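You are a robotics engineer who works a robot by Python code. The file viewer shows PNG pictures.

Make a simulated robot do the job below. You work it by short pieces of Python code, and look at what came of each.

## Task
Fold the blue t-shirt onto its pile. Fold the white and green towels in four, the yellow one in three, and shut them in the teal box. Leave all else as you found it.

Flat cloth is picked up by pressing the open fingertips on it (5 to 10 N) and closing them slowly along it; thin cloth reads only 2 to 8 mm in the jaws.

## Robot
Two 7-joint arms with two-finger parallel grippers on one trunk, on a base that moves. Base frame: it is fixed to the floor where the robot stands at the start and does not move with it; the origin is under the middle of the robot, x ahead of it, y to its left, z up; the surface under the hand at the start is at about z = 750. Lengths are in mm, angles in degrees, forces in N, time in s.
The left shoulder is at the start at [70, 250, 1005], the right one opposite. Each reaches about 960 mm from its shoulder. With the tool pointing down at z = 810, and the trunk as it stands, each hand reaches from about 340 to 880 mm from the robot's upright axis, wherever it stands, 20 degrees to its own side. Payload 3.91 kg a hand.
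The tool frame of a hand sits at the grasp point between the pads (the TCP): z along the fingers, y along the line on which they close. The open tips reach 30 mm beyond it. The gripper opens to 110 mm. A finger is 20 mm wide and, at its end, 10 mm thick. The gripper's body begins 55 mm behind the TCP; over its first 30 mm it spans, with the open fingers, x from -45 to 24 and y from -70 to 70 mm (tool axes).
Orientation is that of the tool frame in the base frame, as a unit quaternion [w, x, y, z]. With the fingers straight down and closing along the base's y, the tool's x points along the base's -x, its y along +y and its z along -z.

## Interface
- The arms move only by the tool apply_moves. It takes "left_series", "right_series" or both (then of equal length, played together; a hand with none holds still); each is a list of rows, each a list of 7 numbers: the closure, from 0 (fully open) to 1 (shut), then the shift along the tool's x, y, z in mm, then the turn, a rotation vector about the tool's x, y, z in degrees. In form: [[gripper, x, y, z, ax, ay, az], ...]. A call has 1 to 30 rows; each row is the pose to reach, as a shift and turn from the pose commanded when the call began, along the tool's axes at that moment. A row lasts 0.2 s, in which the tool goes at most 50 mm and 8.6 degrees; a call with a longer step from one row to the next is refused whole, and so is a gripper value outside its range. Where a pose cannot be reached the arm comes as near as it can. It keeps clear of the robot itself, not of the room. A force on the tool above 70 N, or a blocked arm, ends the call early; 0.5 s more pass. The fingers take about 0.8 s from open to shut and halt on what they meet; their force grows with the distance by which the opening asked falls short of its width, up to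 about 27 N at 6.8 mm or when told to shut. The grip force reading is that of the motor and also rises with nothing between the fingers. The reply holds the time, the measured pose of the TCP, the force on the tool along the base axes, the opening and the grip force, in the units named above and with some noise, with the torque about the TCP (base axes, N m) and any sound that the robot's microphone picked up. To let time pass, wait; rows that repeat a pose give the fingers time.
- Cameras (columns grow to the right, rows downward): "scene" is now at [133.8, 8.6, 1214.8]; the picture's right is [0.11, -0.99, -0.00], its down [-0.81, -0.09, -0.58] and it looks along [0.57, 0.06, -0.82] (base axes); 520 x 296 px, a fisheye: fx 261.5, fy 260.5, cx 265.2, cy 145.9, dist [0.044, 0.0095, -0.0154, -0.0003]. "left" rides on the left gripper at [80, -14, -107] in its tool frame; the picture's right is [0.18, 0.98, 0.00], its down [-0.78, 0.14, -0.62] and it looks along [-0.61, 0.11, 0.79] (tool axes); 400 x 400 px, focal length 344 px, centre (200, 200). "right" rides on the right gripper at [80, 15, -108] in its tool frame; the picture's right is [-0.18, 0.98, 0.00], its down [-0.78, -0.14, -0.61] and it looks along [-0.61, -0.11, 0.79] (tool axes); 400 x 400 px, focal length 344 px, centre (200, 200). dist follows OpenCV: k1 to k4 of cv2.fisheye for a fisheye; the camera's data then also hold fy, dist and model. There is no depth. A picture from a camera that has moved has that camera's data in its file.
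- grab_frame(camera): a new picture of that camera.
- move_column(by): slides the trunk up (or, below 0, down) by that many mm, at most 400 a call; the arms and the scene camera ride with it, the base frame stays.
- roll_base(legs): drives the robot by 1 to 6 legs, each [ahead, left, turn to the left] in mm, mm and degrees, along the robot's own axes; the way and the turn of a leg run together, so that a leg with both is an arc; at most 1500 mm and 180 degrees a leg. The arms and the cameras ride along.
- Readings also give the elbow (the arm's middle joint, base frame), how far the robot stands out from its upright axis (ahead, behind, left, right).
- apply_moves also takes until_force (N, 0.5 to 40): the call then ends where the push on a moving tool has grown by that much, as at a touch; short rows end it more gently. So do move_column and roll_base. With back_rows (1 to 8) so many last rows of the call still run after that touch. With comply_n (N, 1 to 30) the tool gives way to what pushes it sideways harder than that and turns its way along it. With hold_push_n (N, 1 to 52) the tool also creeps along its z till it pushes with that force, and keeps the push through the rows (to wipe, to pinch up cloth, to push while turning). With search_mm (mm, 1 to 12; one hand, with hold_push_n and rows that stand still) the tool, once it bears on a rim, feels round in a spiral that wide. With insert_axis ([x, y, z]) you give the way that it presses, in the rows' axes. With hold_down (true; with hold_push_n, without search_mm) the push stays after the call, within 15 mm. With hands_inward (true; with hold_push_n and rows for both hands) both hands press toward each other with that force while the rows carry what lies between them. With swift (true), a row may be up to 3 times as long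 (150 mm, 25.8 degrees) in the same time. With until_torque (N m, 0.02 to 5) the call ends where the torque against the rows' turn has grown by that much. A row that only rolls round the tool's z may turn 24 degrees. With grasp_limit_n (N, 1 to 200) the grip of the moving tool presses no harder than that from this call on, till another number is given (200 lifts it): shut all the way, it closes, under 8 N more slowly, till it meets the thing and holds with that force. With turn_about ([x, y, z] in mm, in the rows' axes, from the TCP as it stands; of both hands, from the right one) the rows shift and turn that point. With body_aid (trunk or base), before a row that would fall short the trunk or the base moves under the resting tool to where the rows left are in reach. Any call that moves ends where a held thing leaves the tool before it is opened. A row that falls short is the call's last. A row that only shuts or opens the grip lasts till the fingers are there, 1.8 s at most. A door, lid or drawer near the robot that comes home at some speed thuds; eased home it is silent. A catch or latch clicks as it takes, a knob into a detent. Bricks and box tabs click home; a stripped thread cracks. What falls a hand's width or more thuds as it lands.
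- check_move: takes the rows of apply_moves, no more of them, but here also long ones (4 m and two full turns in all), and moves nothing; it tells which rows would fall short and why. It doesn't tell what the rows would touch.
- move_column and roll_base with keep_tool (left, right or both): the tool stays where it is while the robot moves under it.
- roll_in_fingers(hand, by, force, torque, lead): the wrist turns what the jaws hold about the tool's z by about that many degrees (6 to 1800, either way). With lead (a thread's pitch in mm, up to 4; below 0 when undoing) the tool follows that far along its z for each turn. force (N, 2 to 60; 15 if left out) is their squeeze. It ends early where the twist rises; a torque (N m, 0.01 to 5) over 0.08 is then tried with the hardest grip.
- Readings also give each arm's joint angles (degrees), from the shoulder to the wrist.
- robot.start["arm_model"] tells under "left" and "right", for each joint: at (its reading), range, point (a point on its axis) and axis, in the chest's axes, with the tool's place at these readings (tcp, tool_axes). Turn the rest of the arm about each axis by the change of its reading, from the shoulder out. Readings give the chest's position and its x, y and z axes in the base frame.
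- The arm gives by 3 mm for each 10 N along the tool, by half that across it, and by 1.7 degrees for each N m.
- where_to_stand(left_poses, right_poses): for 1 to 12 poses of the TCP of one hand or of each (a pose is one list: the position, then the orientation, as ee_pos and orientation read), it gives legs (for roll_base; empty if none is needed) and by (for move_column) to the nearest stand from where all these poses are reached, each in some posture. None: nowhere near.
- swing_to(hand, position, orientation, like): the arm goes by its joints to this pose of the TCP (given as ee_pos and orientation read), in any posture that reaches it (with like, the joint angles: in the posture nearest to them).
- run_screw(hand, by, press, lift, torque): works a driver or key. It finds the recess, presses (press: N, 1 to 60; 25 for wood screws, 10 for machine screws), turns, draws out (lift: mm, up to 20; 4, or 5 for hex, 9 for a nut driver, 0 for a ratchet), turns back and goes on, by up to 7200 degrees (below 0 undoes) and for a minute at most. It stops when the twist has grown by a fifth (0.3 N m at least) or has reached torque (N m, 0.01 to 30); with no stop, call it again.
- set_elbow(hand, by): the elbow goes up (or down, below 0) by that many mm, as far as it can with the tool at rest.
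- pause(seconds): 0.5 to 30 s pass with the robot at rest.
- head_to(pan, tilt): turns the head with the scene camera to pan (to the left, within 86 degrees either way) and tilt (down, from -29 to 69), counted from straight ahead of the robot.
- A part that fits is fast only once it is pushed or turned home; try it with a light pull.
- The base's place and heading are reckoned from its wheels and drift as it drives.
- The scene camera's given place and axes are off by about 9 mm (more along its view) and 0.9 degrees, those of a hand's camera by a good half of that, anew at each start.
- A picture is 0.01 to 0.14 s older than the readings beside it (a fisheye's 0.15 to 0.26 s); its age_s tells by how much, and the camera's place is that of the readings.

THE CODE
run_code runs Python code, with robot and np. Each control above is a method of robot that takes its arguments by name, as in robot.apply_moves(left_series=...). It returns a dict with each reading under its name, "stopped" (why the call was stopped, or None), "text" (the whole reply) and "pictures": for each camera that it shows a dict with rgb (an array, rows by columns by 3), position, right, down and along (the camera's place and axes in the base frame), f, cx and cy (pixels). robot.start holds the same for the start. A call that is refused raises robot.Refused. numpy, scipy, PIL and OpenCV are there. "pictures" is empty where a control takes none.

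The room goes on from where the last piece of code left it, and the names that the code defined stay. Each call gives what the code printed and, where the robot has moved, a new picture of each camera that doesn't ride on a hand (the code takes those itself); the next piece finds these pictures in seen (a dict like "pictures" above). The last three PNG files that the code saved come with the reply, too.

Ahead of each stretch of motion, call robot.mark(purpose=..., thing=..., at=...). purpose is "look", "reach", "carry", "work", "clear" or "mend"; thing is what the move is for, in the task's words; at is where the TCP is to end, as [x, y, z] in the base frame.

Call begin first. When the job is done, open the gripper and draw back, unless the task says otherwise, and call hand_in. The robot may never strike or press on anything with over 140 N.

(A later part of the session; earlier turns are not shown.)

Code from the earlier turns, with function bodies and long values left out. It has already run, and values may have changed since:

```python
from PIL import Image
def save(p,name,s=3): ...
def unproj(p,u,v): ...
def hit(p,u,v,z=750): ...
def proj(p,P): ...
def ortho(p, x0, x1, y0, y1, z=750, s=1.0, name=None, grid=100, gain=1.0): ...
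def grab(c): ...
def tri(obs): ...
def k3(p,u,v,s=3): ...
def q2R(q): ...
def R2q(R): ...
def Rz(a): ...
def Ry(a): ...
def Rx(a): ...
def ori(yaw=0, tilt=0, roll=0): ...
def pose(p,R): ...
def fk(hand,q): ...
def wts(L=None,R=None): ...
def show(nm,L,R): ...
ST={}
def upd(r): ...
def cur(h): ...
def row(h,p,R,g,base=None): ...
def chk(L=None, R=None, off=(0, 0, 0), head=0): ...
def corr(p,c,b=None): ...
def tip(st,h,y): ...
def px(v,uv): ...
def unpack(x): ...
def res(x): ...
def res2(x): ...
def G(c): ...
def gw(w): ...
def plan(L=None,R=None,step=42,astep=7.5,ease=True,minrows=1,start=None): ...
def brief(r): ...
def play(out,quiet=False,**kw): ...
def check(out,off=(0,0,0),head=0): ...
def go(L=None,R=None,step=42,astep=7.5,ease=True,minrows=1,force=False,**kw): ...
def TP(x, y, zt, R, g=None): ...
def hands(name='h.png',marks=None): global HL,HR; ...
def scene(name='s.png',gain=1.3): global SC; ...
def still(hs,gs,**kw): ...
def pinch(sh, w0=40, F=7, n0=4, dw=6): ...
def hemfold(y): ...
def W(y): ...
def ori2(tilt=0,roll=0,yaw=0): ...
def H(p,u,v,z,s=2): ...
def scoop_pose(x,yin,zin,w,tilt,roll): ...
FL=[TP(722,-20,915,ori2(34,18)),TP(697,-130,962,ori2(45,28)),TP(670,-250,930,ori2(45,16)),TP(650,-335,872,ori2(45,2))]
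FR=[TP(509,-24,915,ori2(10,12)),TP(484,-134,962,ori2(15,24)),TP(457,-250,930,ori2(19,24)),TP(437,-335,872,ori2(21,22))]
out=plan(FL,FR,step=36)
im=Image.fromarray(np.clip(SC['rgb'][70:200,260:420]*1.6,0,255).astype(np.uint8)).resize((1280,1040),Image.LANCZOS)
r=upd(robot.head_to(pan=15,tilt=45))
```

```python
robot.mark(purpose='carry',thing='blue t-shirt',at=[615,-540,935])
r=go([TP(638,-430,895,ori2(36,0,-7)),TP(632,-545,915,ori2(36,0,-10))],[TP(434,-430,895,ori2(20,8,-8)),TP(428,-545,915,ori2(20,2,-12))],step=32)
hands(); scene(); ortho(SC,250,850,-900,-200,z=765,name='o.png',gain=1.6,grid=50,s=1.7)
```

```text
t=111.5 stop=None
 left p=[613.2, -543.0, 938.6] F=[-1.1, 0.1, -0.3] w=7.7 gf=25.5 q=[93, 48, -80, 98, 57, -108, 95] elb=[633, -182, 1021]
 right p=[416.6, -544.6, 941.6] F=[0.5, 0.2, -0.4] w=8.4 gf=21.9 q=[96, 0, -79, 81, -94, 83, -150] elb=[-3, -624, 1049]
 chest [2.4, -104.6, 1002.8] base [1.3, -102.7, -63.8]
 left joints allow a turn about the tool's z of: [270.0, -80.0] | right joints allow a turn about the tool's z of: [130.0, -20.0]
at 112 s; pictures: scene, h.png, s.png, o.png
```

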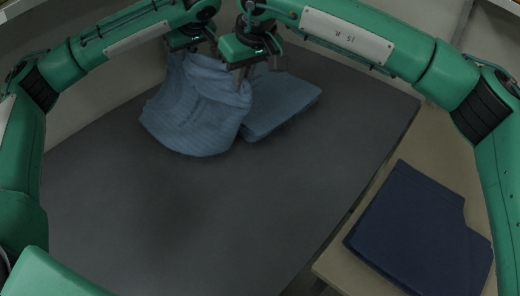

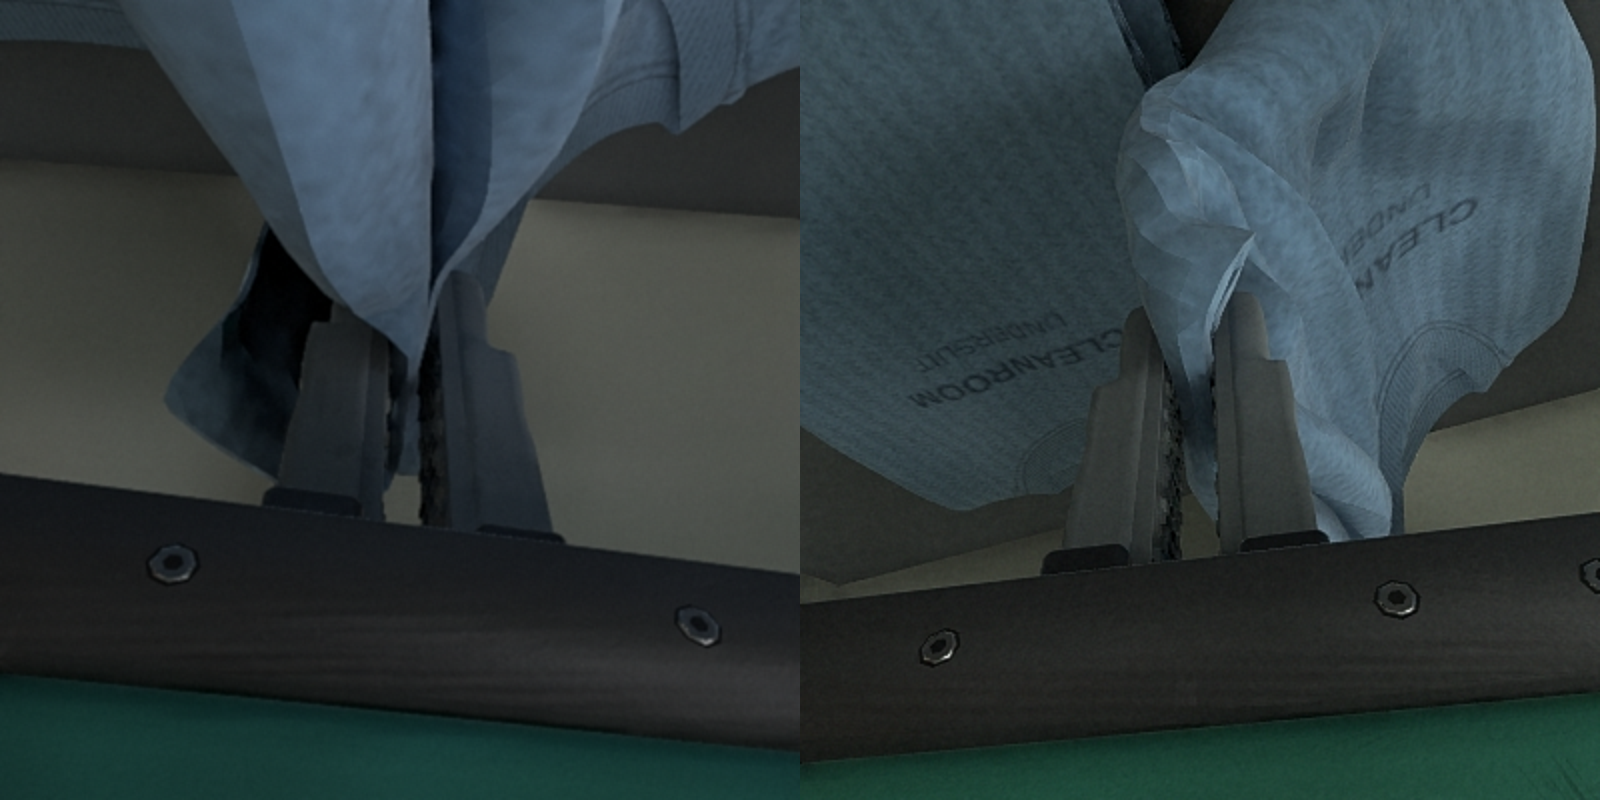

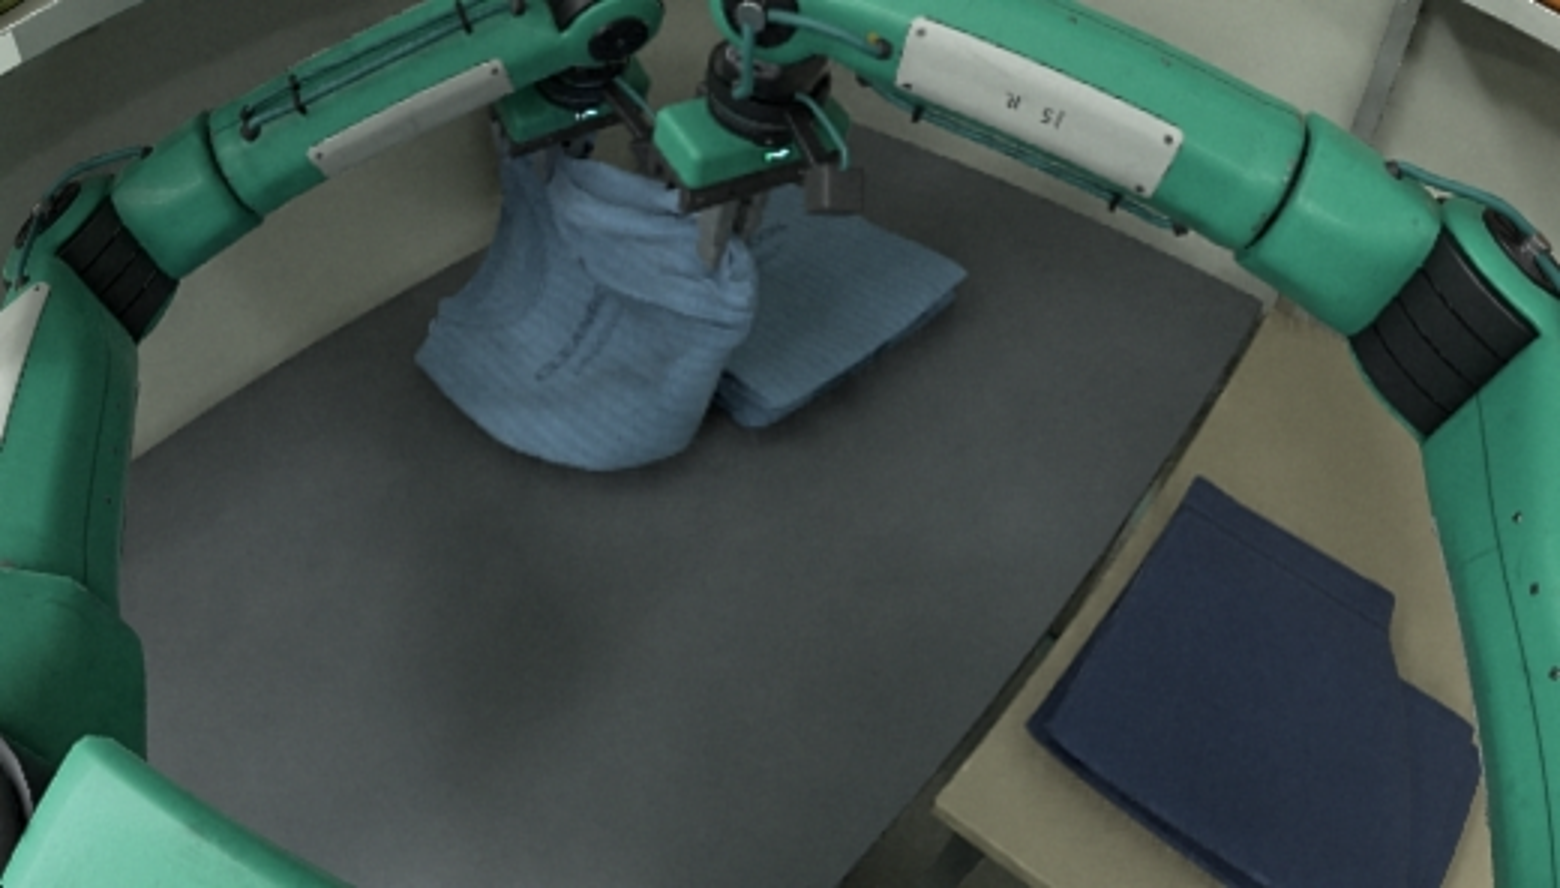

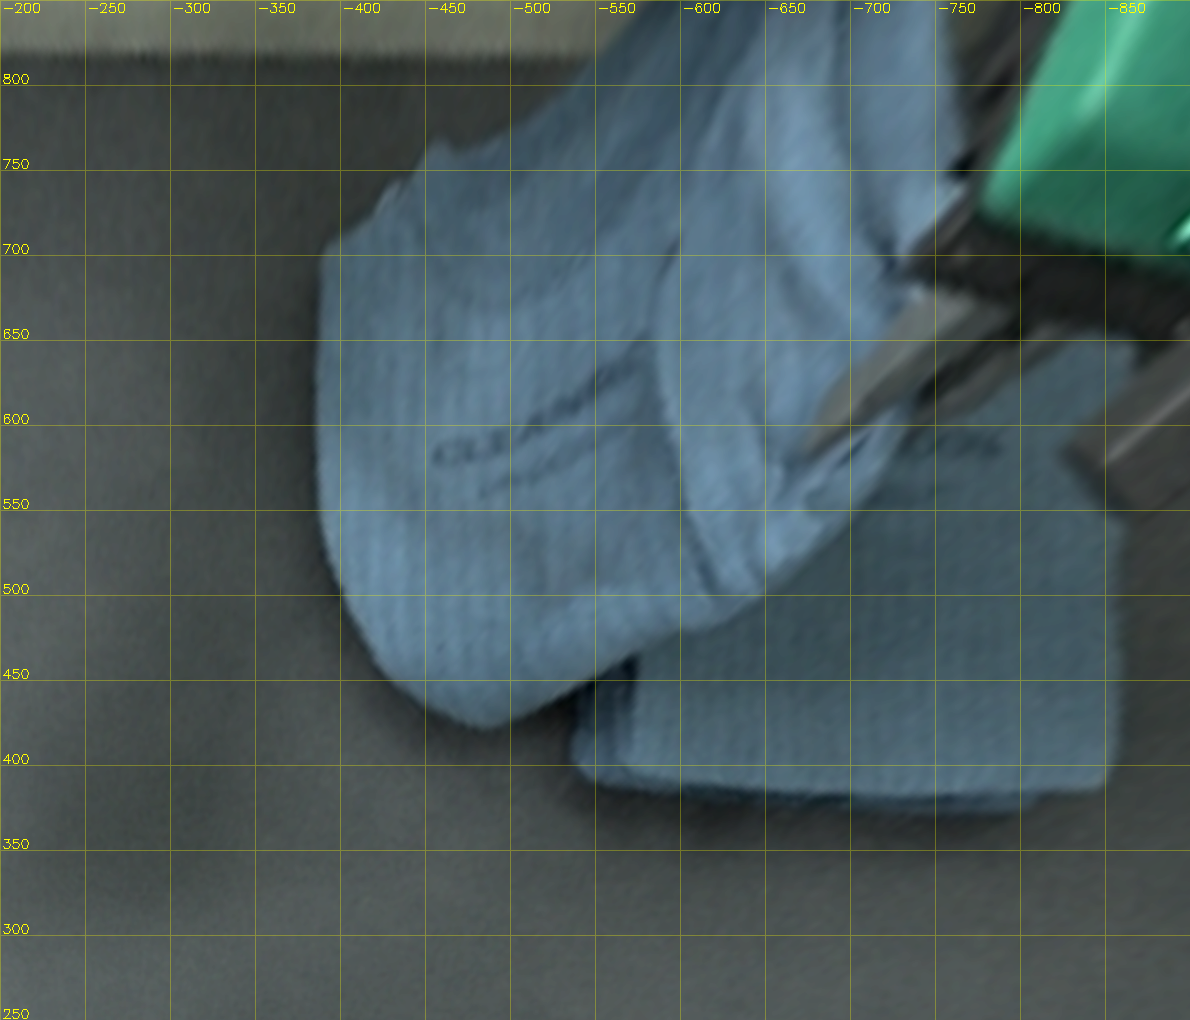

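```python
robot.mark(purpose='carry',thing='blue t-shirt',at=[560,-535,1020])
r=go([TP(600,-540,962,ori2(40,0,-10)),TP(578,-535,1005,ori2(43,0,-12))],[TP(398,-540,990,ori2(16,2,-13)),TP(380,-535,1055,ori2(14,2,-14))],step=30)
hands(); scene()
```

```text
t=114.4 stop=stopped in row 6 (left hand): the arm was blocked (forearm on something outside); the commanded pose is now the measured one
 left p=[562.5, -530.1, 1007.4] F=[-3.6, 0.4, 1.5] w=7.7 gf=25.6 q=[107, 45, -89, 104, 64, -112, 100] elb=[621, -189, 1089]
 right p=[376.6, -535.6, 1071.2] F=[2.7, 0.1, -1.9] w=8.4 gf=22.0 q=[107, 0, -72, 76, -83, 97, -150] elb=[-11, -610, 1125]
 chest [2.6, -104.7, 1003.2] base [1.2, -102.8, -63.8]
 left joints allow a turn about the tool's z of: [280.0, -70.0] | right joints allow a turn about the tool's z of: [10.0, 0.0] | the left forearm leant on something, up to 103 N:  | hardest press of base, trunk or arm so far: 100 N | stops so far: 1 | stopped in row 6 (left hand): the arm was blocked (forearm on something outside); the commanded pose is now the measured one
at 116 s; hardest press of base, trunk or arm so far: 100 N; pictures: scene, h.png, s.png
```

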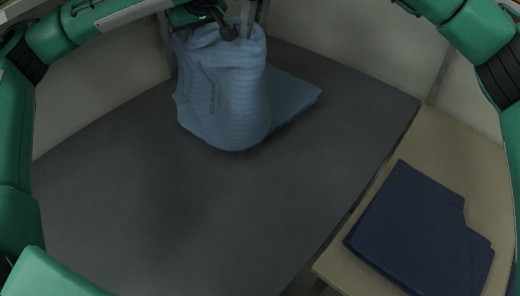

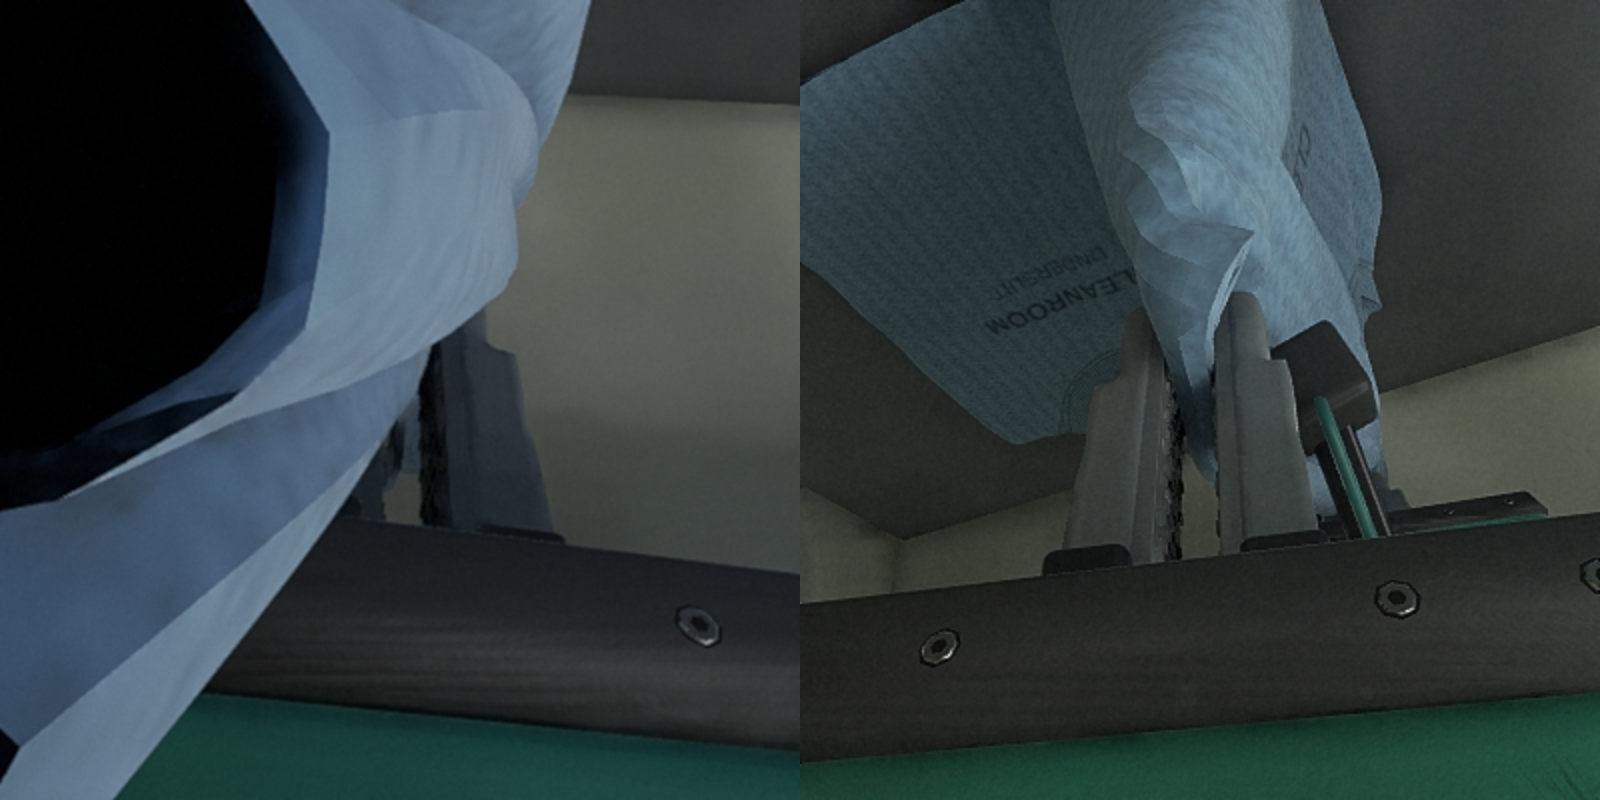

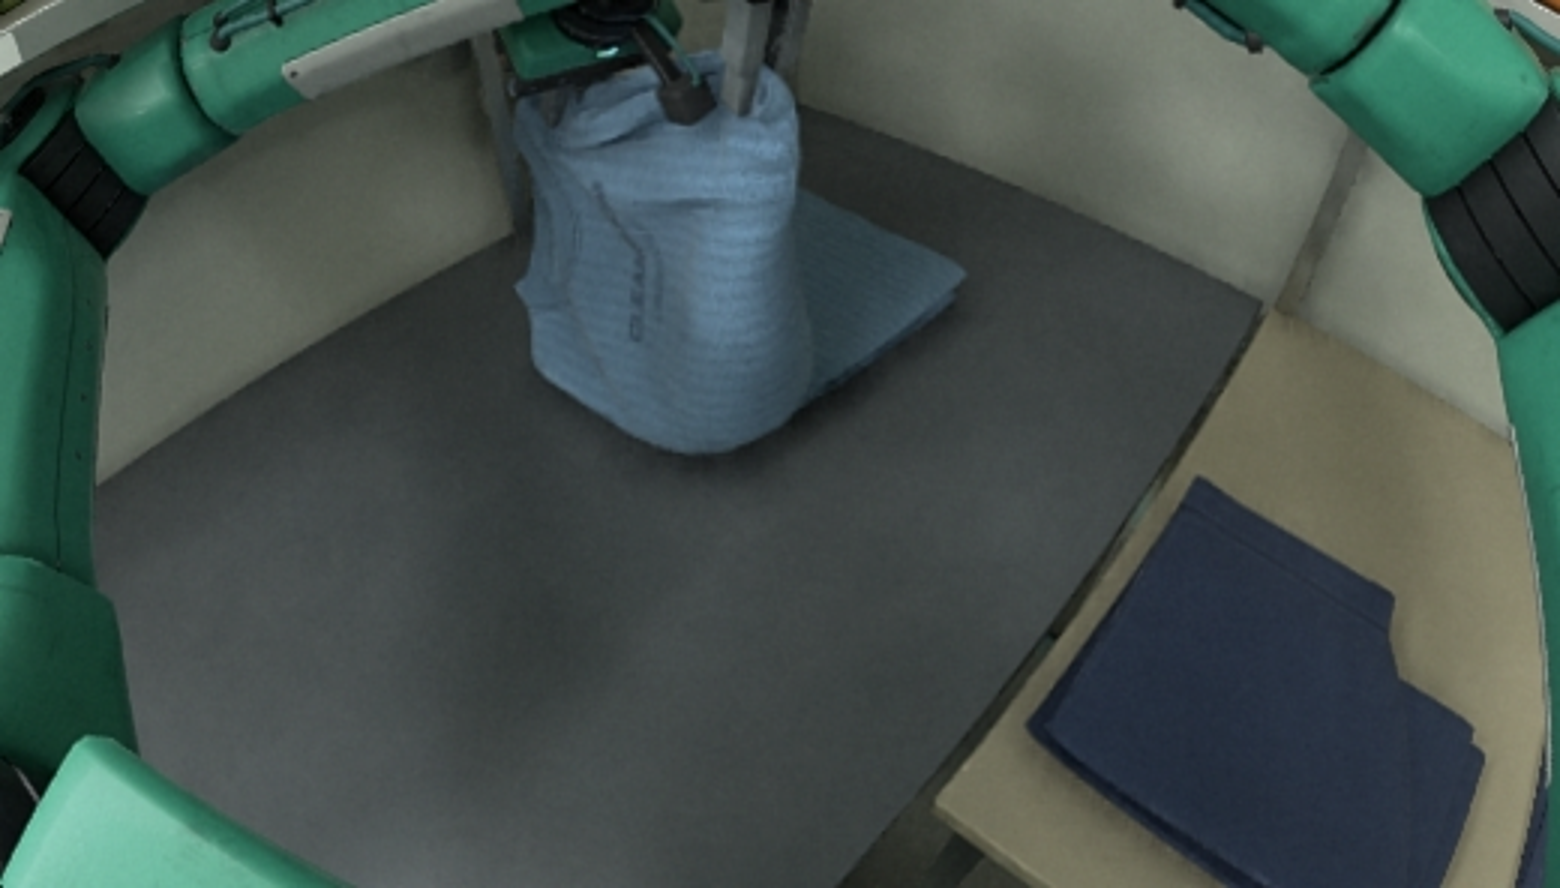

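```python
def arm_pts(st,h):
    p,R,pts,ax=fk(h,st[h+'_joint angles']); A=np.array(st['chest axes']).T; c=np.array(st['chest position'])
    return (A@pts.T).T+c, A@p+c
pts,p=arm_pts(ST,'left'); print(pts.round(),p)
robot.mark(purpose='mend',thing='blue t-shirt',at=[605,-500,935])
r=go([TP(600,-515,945,ori2(40,0,-10)),TP(622,-500,905,ori2(36,0,-10))],[TP(400,-505,985,ori2(16,2,-13)),TP(419,-490,915,ori2(18,2,-13))],step=28)
hands(); scene(); ortho(SC,250,850,-900,-200,z=765,name='o.png',gain=1.6,grid=50,s=1.7)
```

```text
[[ 188.  -87. 1003.]
 [ 256.  -54. 1003.]
 [ 368.  -89. 1027.]
 [ 623. -190. 1088.]
 [ 575. -297. 1112.]
 [ 437. -504. 1153.]
 [ 473. -510. 1112.]] [ 560.69 -526.72 1010.16]
Traceback (most recent call last):
  File "code46", line 7, in <module>
    r=go([TP(600,-515,945,ori2(40,0,-10)),TP(622,-500,905,ori2(36,0,-10))],[TP(400,-505,985,ori2(16,2,-13)),TP(419,-490,915,ori2(18,2,-13))],step=28)
  File "code12", line 57, in go
    if 'every row' not in c and not force: raise RuntimeError(c)
                                           ^^^^^^^^^^^^^^^^^^^^^
RuntimeError: right hand would fall short: row 1 (row 1: the arm would meet the other arm; short by 12.0 mm and 0.0 degrees; another posture of the arm reaches the last pose; with body_aid the robot looks for a place from which the rows are in reach)
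at 116 s; hardest press of base, trunk or arm so far: 100 N; pictures: scene
```

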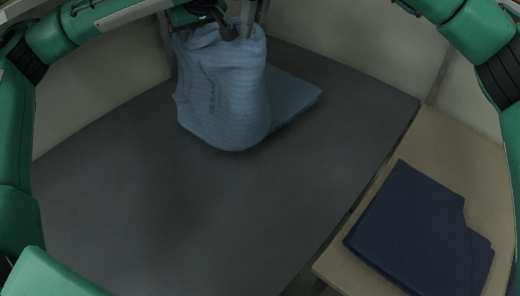

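```python
def tips(h): p,R=cur(h); return p+R[:,2]*29
print(tips('left'),tips('right'))
L=[TP(590,-530,965,ori2(39,0,-11)),TP(608,-512,930,ori2(37,0,-10)),TP(622,-498,903,ori2(36,0,-10))]
R=[TP(390,-533,1008,ori2(21,2,-13)),TP(405,-505,955,ori2(21,2,-13)),TP(419,-488,912,ori2(20,2,-13))]
print(check(plan(L,R,step=28)))
r=go(L,R,step=28)
hands(); scene(); ortho(SC,250,850,-900,-200,z=765,name='o.png',gain=1.6,grid=50,s=1.7)
```

```text
[ 581.29 -533.55  985.59] [ 383.86 -536.37 1043.14]
every row is in reach
t=117.4 stop=None
 left p=[604.5, -494.4, 926.1] F=[-1.1, 0.4, -1.2] w=7.7 gf=25.2 q=[106, 54, -99, 108, 65, -101, 103] elb=[641, -133, 1071]
 right p=[408.4, -486.4, 940.2] F=[0.3, 0.1, -0.1] w=8.4 gf=21.7 q=[97, -1, -80, 88, -95, 83, -141] elb=[5, -618, 1054]
 chest [2.3, -104.3, 1003.2] base [1.3, -102.7, -63.8]
 left joints allow a turn about the tool's z of: [280.0, -70.0] | right joints allow a turn about the tool's z of: [130.0, -30.0] | hardest press of base, trunk or arm so far: 100 N | stops so far: 1
at 118 s; hardest press of base, trunk or arm so far: 100 N; pictures: scene, h.png, s.png, o.png
```

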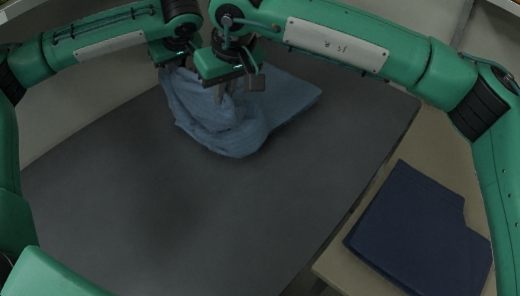

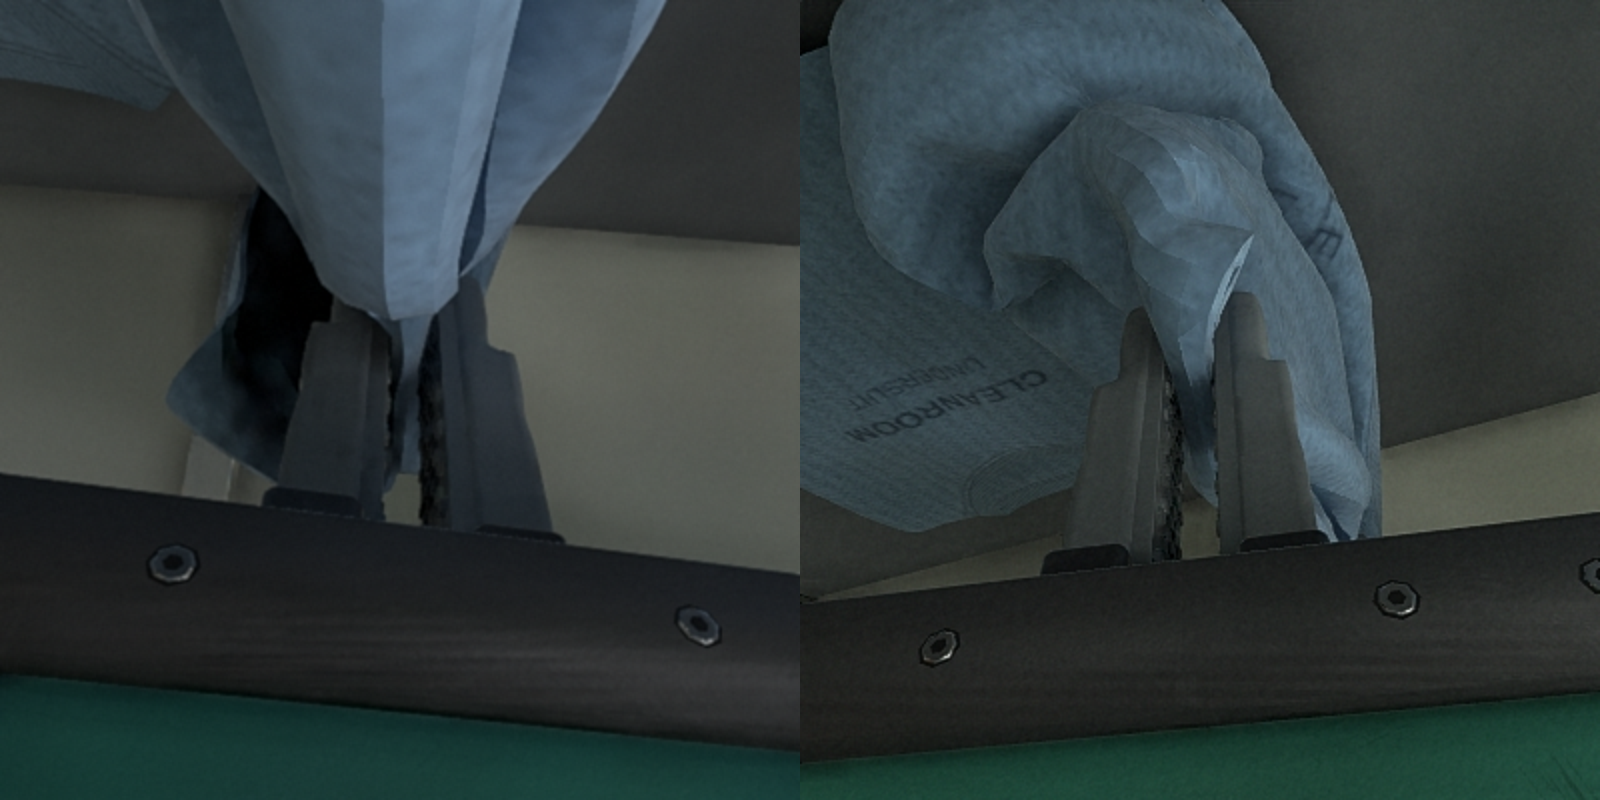

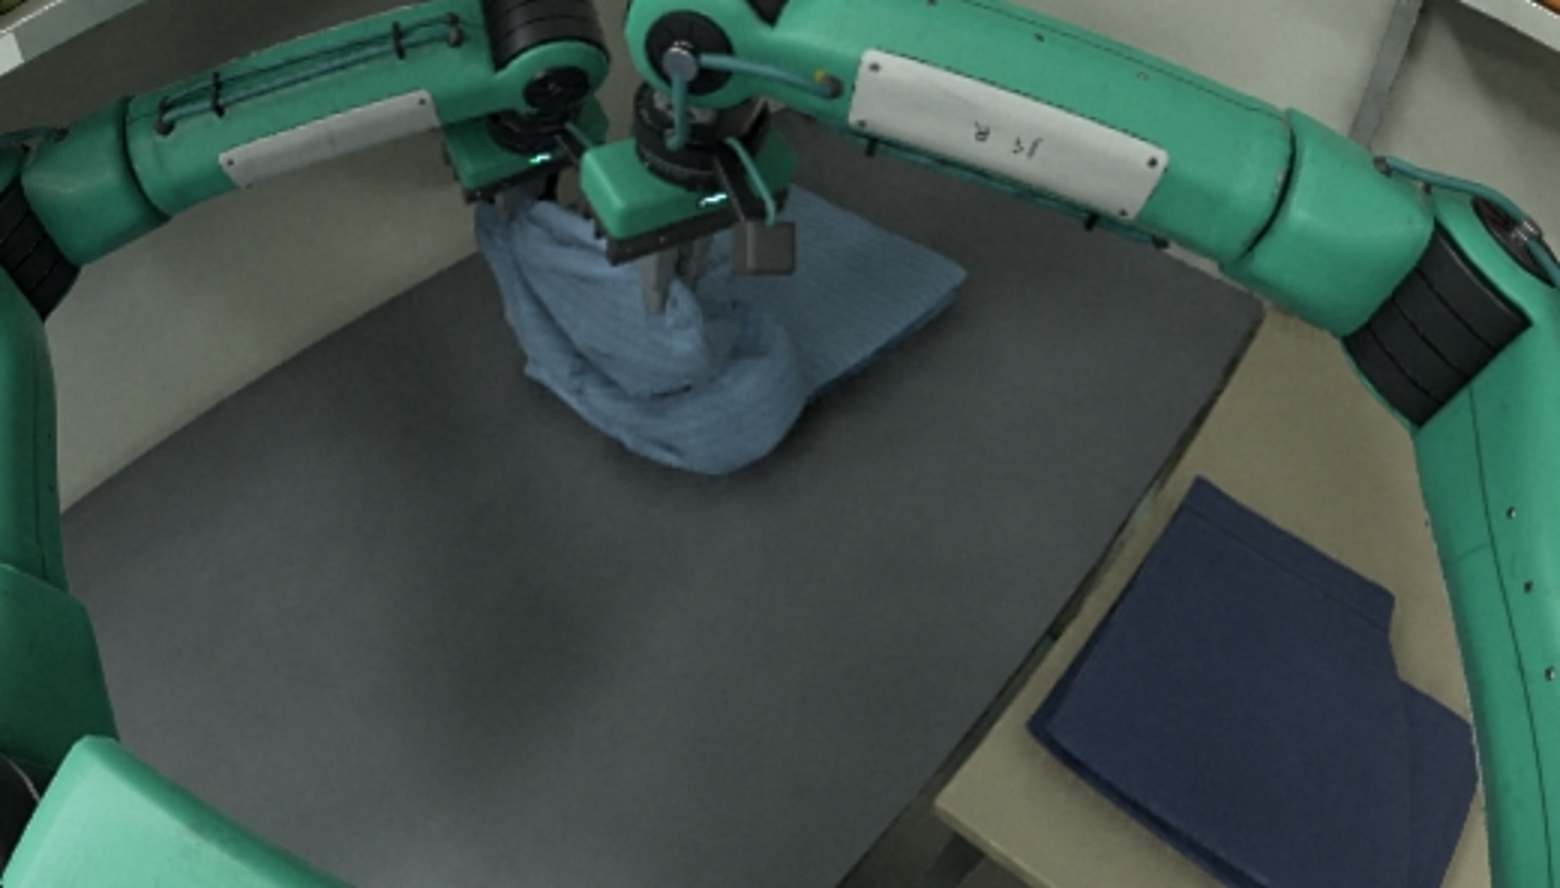

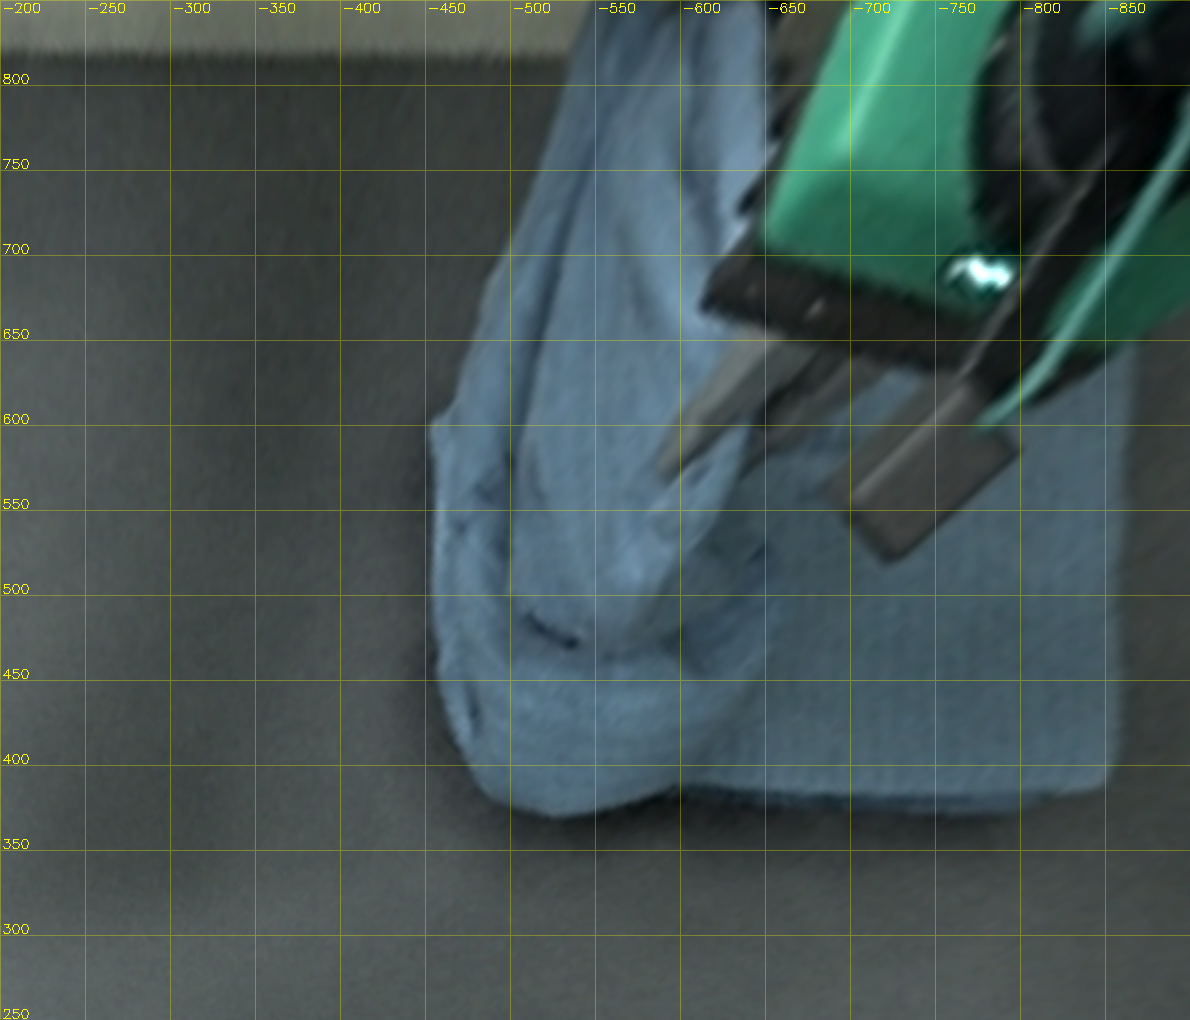

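```python
def leg(dx,dy,dth=0):
    h=np.radians(ST['robot x, y, heading'][2]); return [float(dx*np.cos(h)+dy*np.sin(h)),float(-dx*np.sin(h)+dy*np.cos(h)),float(dth)]
robot.mark(purpose='mend',thing='blue t-shirt',at=[410,-490,1090])
r=upd(robot.roll_base(legs=[leg(-195,10)])); brief(r)
assert not r['stopped'] and r['left_elbow'][0]<465
r=upd(robot.move_column(by=165)); brief(r)
hands(); scene()
```

```text
t=119.8 stop=None
 left p=[407.2, -488.1, 927.0] F=[-1.0, 0.3, -0.4] w=7.7 gf=25.5 q=[106, 54, -99, 108, 65, -101, 103] elb=[444, -127, 1071]
 right p=[210.9, -479.4, 940.8] F=[0.6, -0.1, -0.3] w=8.4 gf=21.0 q=[97, -1, -80, 88, -95, 83, -141] elb=[-192, -610, 1055]
 chest [-194.3, -96.4, 1003.2] base [-193.0, -96.5, -63.8]
 hardest press of base, trunk or arm so far: 100 N | stops so far: 1
t=122.8 stop=None
 left p=[408.5, -488.6, 1090.2] F=[-1.4, 0.2, -1.0] w=7.7 gf=25.2 q=[106, 54, -99, 108, 65, -101, 103] elb=[445, -127, 1236]
 right p=[212.1, -480.2, 1104.5] F=[0.5, -0.1, -0.4] w=8.4 gf=21.8 q=[97, -1, -80, 88, -95, 83, -141] elb=[-192, -611, 1219]
 chest [-193.0, -97.3, 1168.6] base [-192.8, -96.5, -63.8]
 hardest press of base, trunk or arm so far: 100 N | stops so far: 1
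at 124 s; hardest press of base, trunk or arm so far: 100 N; pictures: scene, h.png, s.png
```

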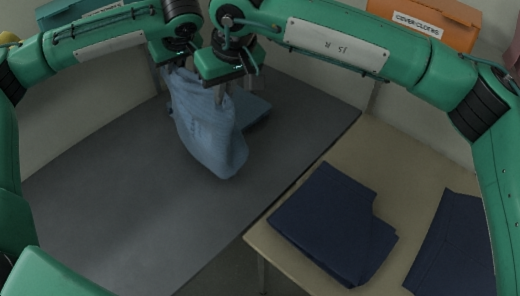

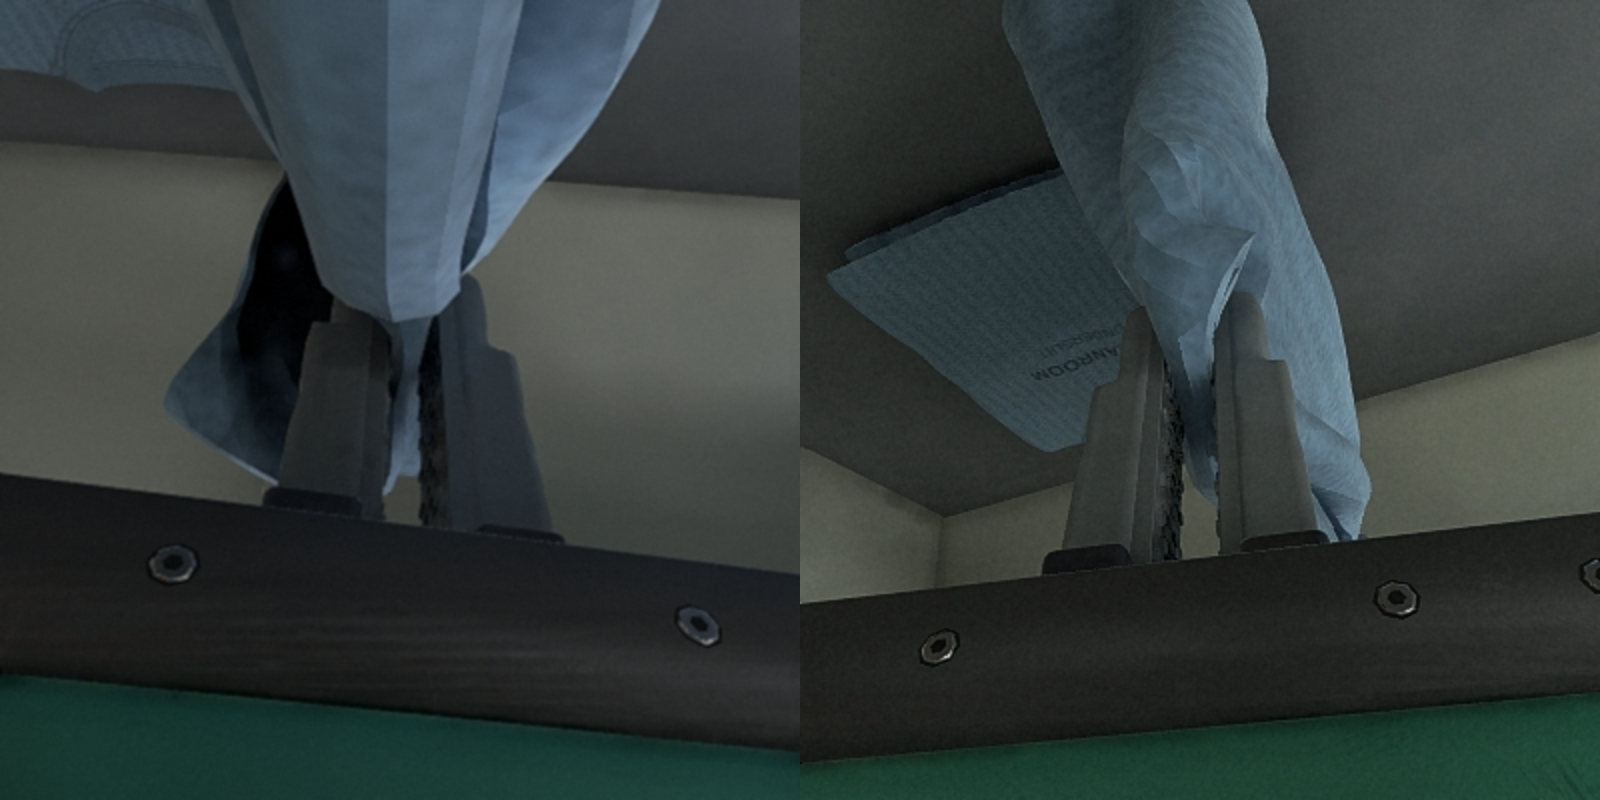

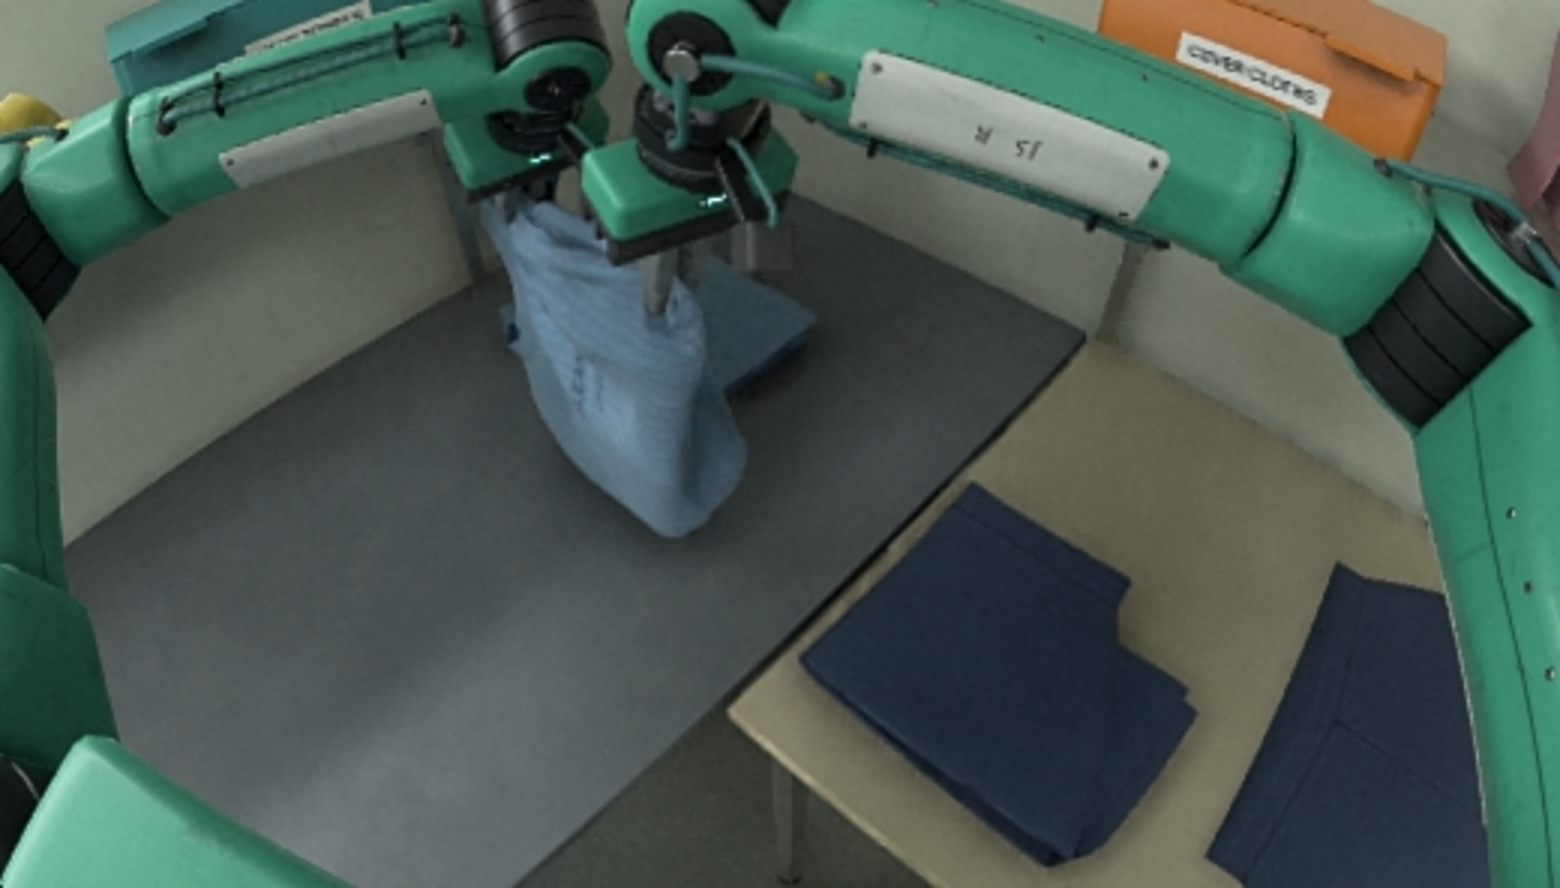

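```python
BOXES={'shelf':((543,-650,1170),(850,1500,1191)),'wall':((840,-2000,0),(1000,2000,3000)),'rshelf':((-800,-1100,1170),(130,-780,1300))}
def bdist(P,b):
    lo,hi=np.array(b[0]),np.array(b[1]); return np.linalg.norm(np.maximum(np.maximum(lo-P,P-hi),0),axis=-1)
def shoulder(h,st=None):
    st=st or ST; A=np.array(st['chest axes']).T; return A@np.array([66.4,250. if h=='left' else -250.,0.5])+np.array(st['chest position'])
def swframe(S,W,h):
    n=(W-S)/np.linalg.norm(W-S); up=np.array([0,0,1.])-n*n[2]; up/=np.linalg.norm(up); out=np.cross(up,n)*(1 if h=='left' else -1); return n,out,up
def swivel(h):
    S=shoulder(h); p,R=cur(h); W=p-R[:,2]*190; n,o,u=swframe(S,W,h); e=np.array(ST[h+'_elbow'])-S; return np.degrees(np.arctan2(e@u,e@o))
def elbow(S,W,h,sw):
    d=min(np.linalg.norm(W-S),769); a=(400.5**2-370.5**2+d*d)/(2*d); r=np.sqrt(max(400.5**2-a*a,0)); n,o,u=swframe(S,W,h)
    return S+n*a+r*(o*np.cos(np.radians(sw))+u*np.sin(np.radians(sw)))
GB=np.array([[x,y,z] for x in(-45,24) for y in(-72,0,72) for z in(-55,-90,-125)]+[[-66,y,z] for y in(-25,25) for z in(-105,-150)]+[[x,y,z] for x in(62,100) for y in(-32,32) for z in(-90,-125)])
def clearance(h,p,R,S,sws,boxes=None):
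    W=p-R[:,2]*190; t=np.linspace(0,1,12)[:,None]; best=(1e9,'')
    for nm,b in (boxes or BOXES).items():
        c=[(bdist(p+GB@R.T,b).min(),'hand'),(bdist(W+(p-R[:,2]*130-W)*t,b).min()-52,'wrist')]
        for sw in sws:
            E=elbow(S,W,h,sw); c+=[(bdist(S+(E-S)*t,b).min()-62,'upper'),(bdist(E+(W-E)*t,b).min()-56,'fore')]
        m=min(c); best=min(best,(round(float(m[0])),m[1]+'/'+nm))
    return best
def room(out,off=(0,0,0),dsw=15):
    res={}
    for h,o in out.items():
        sw=swivel(h); S=shoulder(h)+np.array(off)
        res[h]=min(clearance(h,e[0],e[1],S,(sw-dsw,sw,max(sw,0)+dsw))+(i,) for i,e in enumerate(o))
    return res
def now(off=(0,0,0)):
    return {h:clearance(h,cur(h)[0]+np.array(off),cur(h)[1],shoulder(h)+np.array(off),(swivel(h),)) for h in('left','right')}
def go(L=None,R=None,step=42,astep=7.5,ease=True,minrows=1,force=False,margin=12,**kw):
    out=plan(L,R,step,astep,ease,minrows); c=check(out)
    if 'every row' not in c and not force: raise RuntimeError(c)
    rm=room(out)
    if min(v[0] for v in rm.values())<margin: raise RuntimeError('room '+str(rm))
    return play(out,**kw)
print(now(),swivel('left'),swivel('right'),now((0,0,-70)))
robot.mark(purpose='mend',thing='blue t-shirt',at=[510,-600,940])
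r=upd(robot.move_column(by=-68)); print(tips('left'),tips('right'))
L=[TP(462,-512,978,ori2(36,0,-10)),TP(505,-555,948,ori2(35,0,-11)),TP(535,-610,915,ori2(34,0,-12))]
R=[TP(259,-504,980,ori2(20,2,-13)),TP(302,-550,948,ori2(21,2,-14)),TP(332,-607,915,ori2(22,2,-16))]
r=go(L,R,step=28)
hands(); scene(); ortho(SC,100,750,-900,-200,z=765,name='o.png',gain=1.6,grid=50,s=1.7)
```

```text
{'left': (45, 'upper/shelf'), 'right': (107, 'upper/rshelf')} 5.221092315766392 -2.4114413996748323 {'left': (35, 'upper/shelf'), 'right': (108, 'upper/rshelf')}
[ 424.3  -490.77 1001.25] [ 221.14 -480.99 1011.46]
t=128.2 stop=None
 left p=[519.4, -607.0, 937.1] F=[-1.4, 0.3, -0.4] w=7.7 gf=25.3 q=[97, 42, -102, 73, 63, -81, 87] elb=[421, -212, 1131]
 right p=[322.0, -604.5, 940.9] F=[0.6, 0.1, 0.0] w=8.4 gf=21.9 q=[89, -13, -84, 50, -98, 72, -164] elb=[-122, -564, 1096]
 chest [-192.9, -97.4, 1097.5] base [-192.8, -96.5, -63.8]
 left joints allow a turn about the tool's z of: [260.0, -90.0] | right joints allow a turn about the tool's z of: [340.0, 0.0] | hardest press of base, trunk or arm so far: 100 N | stops so far: 1
at 129 s; hardest press of base, trunk or arm so far: 100 N; pictures: scene, h.png, s.png, o.png
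```

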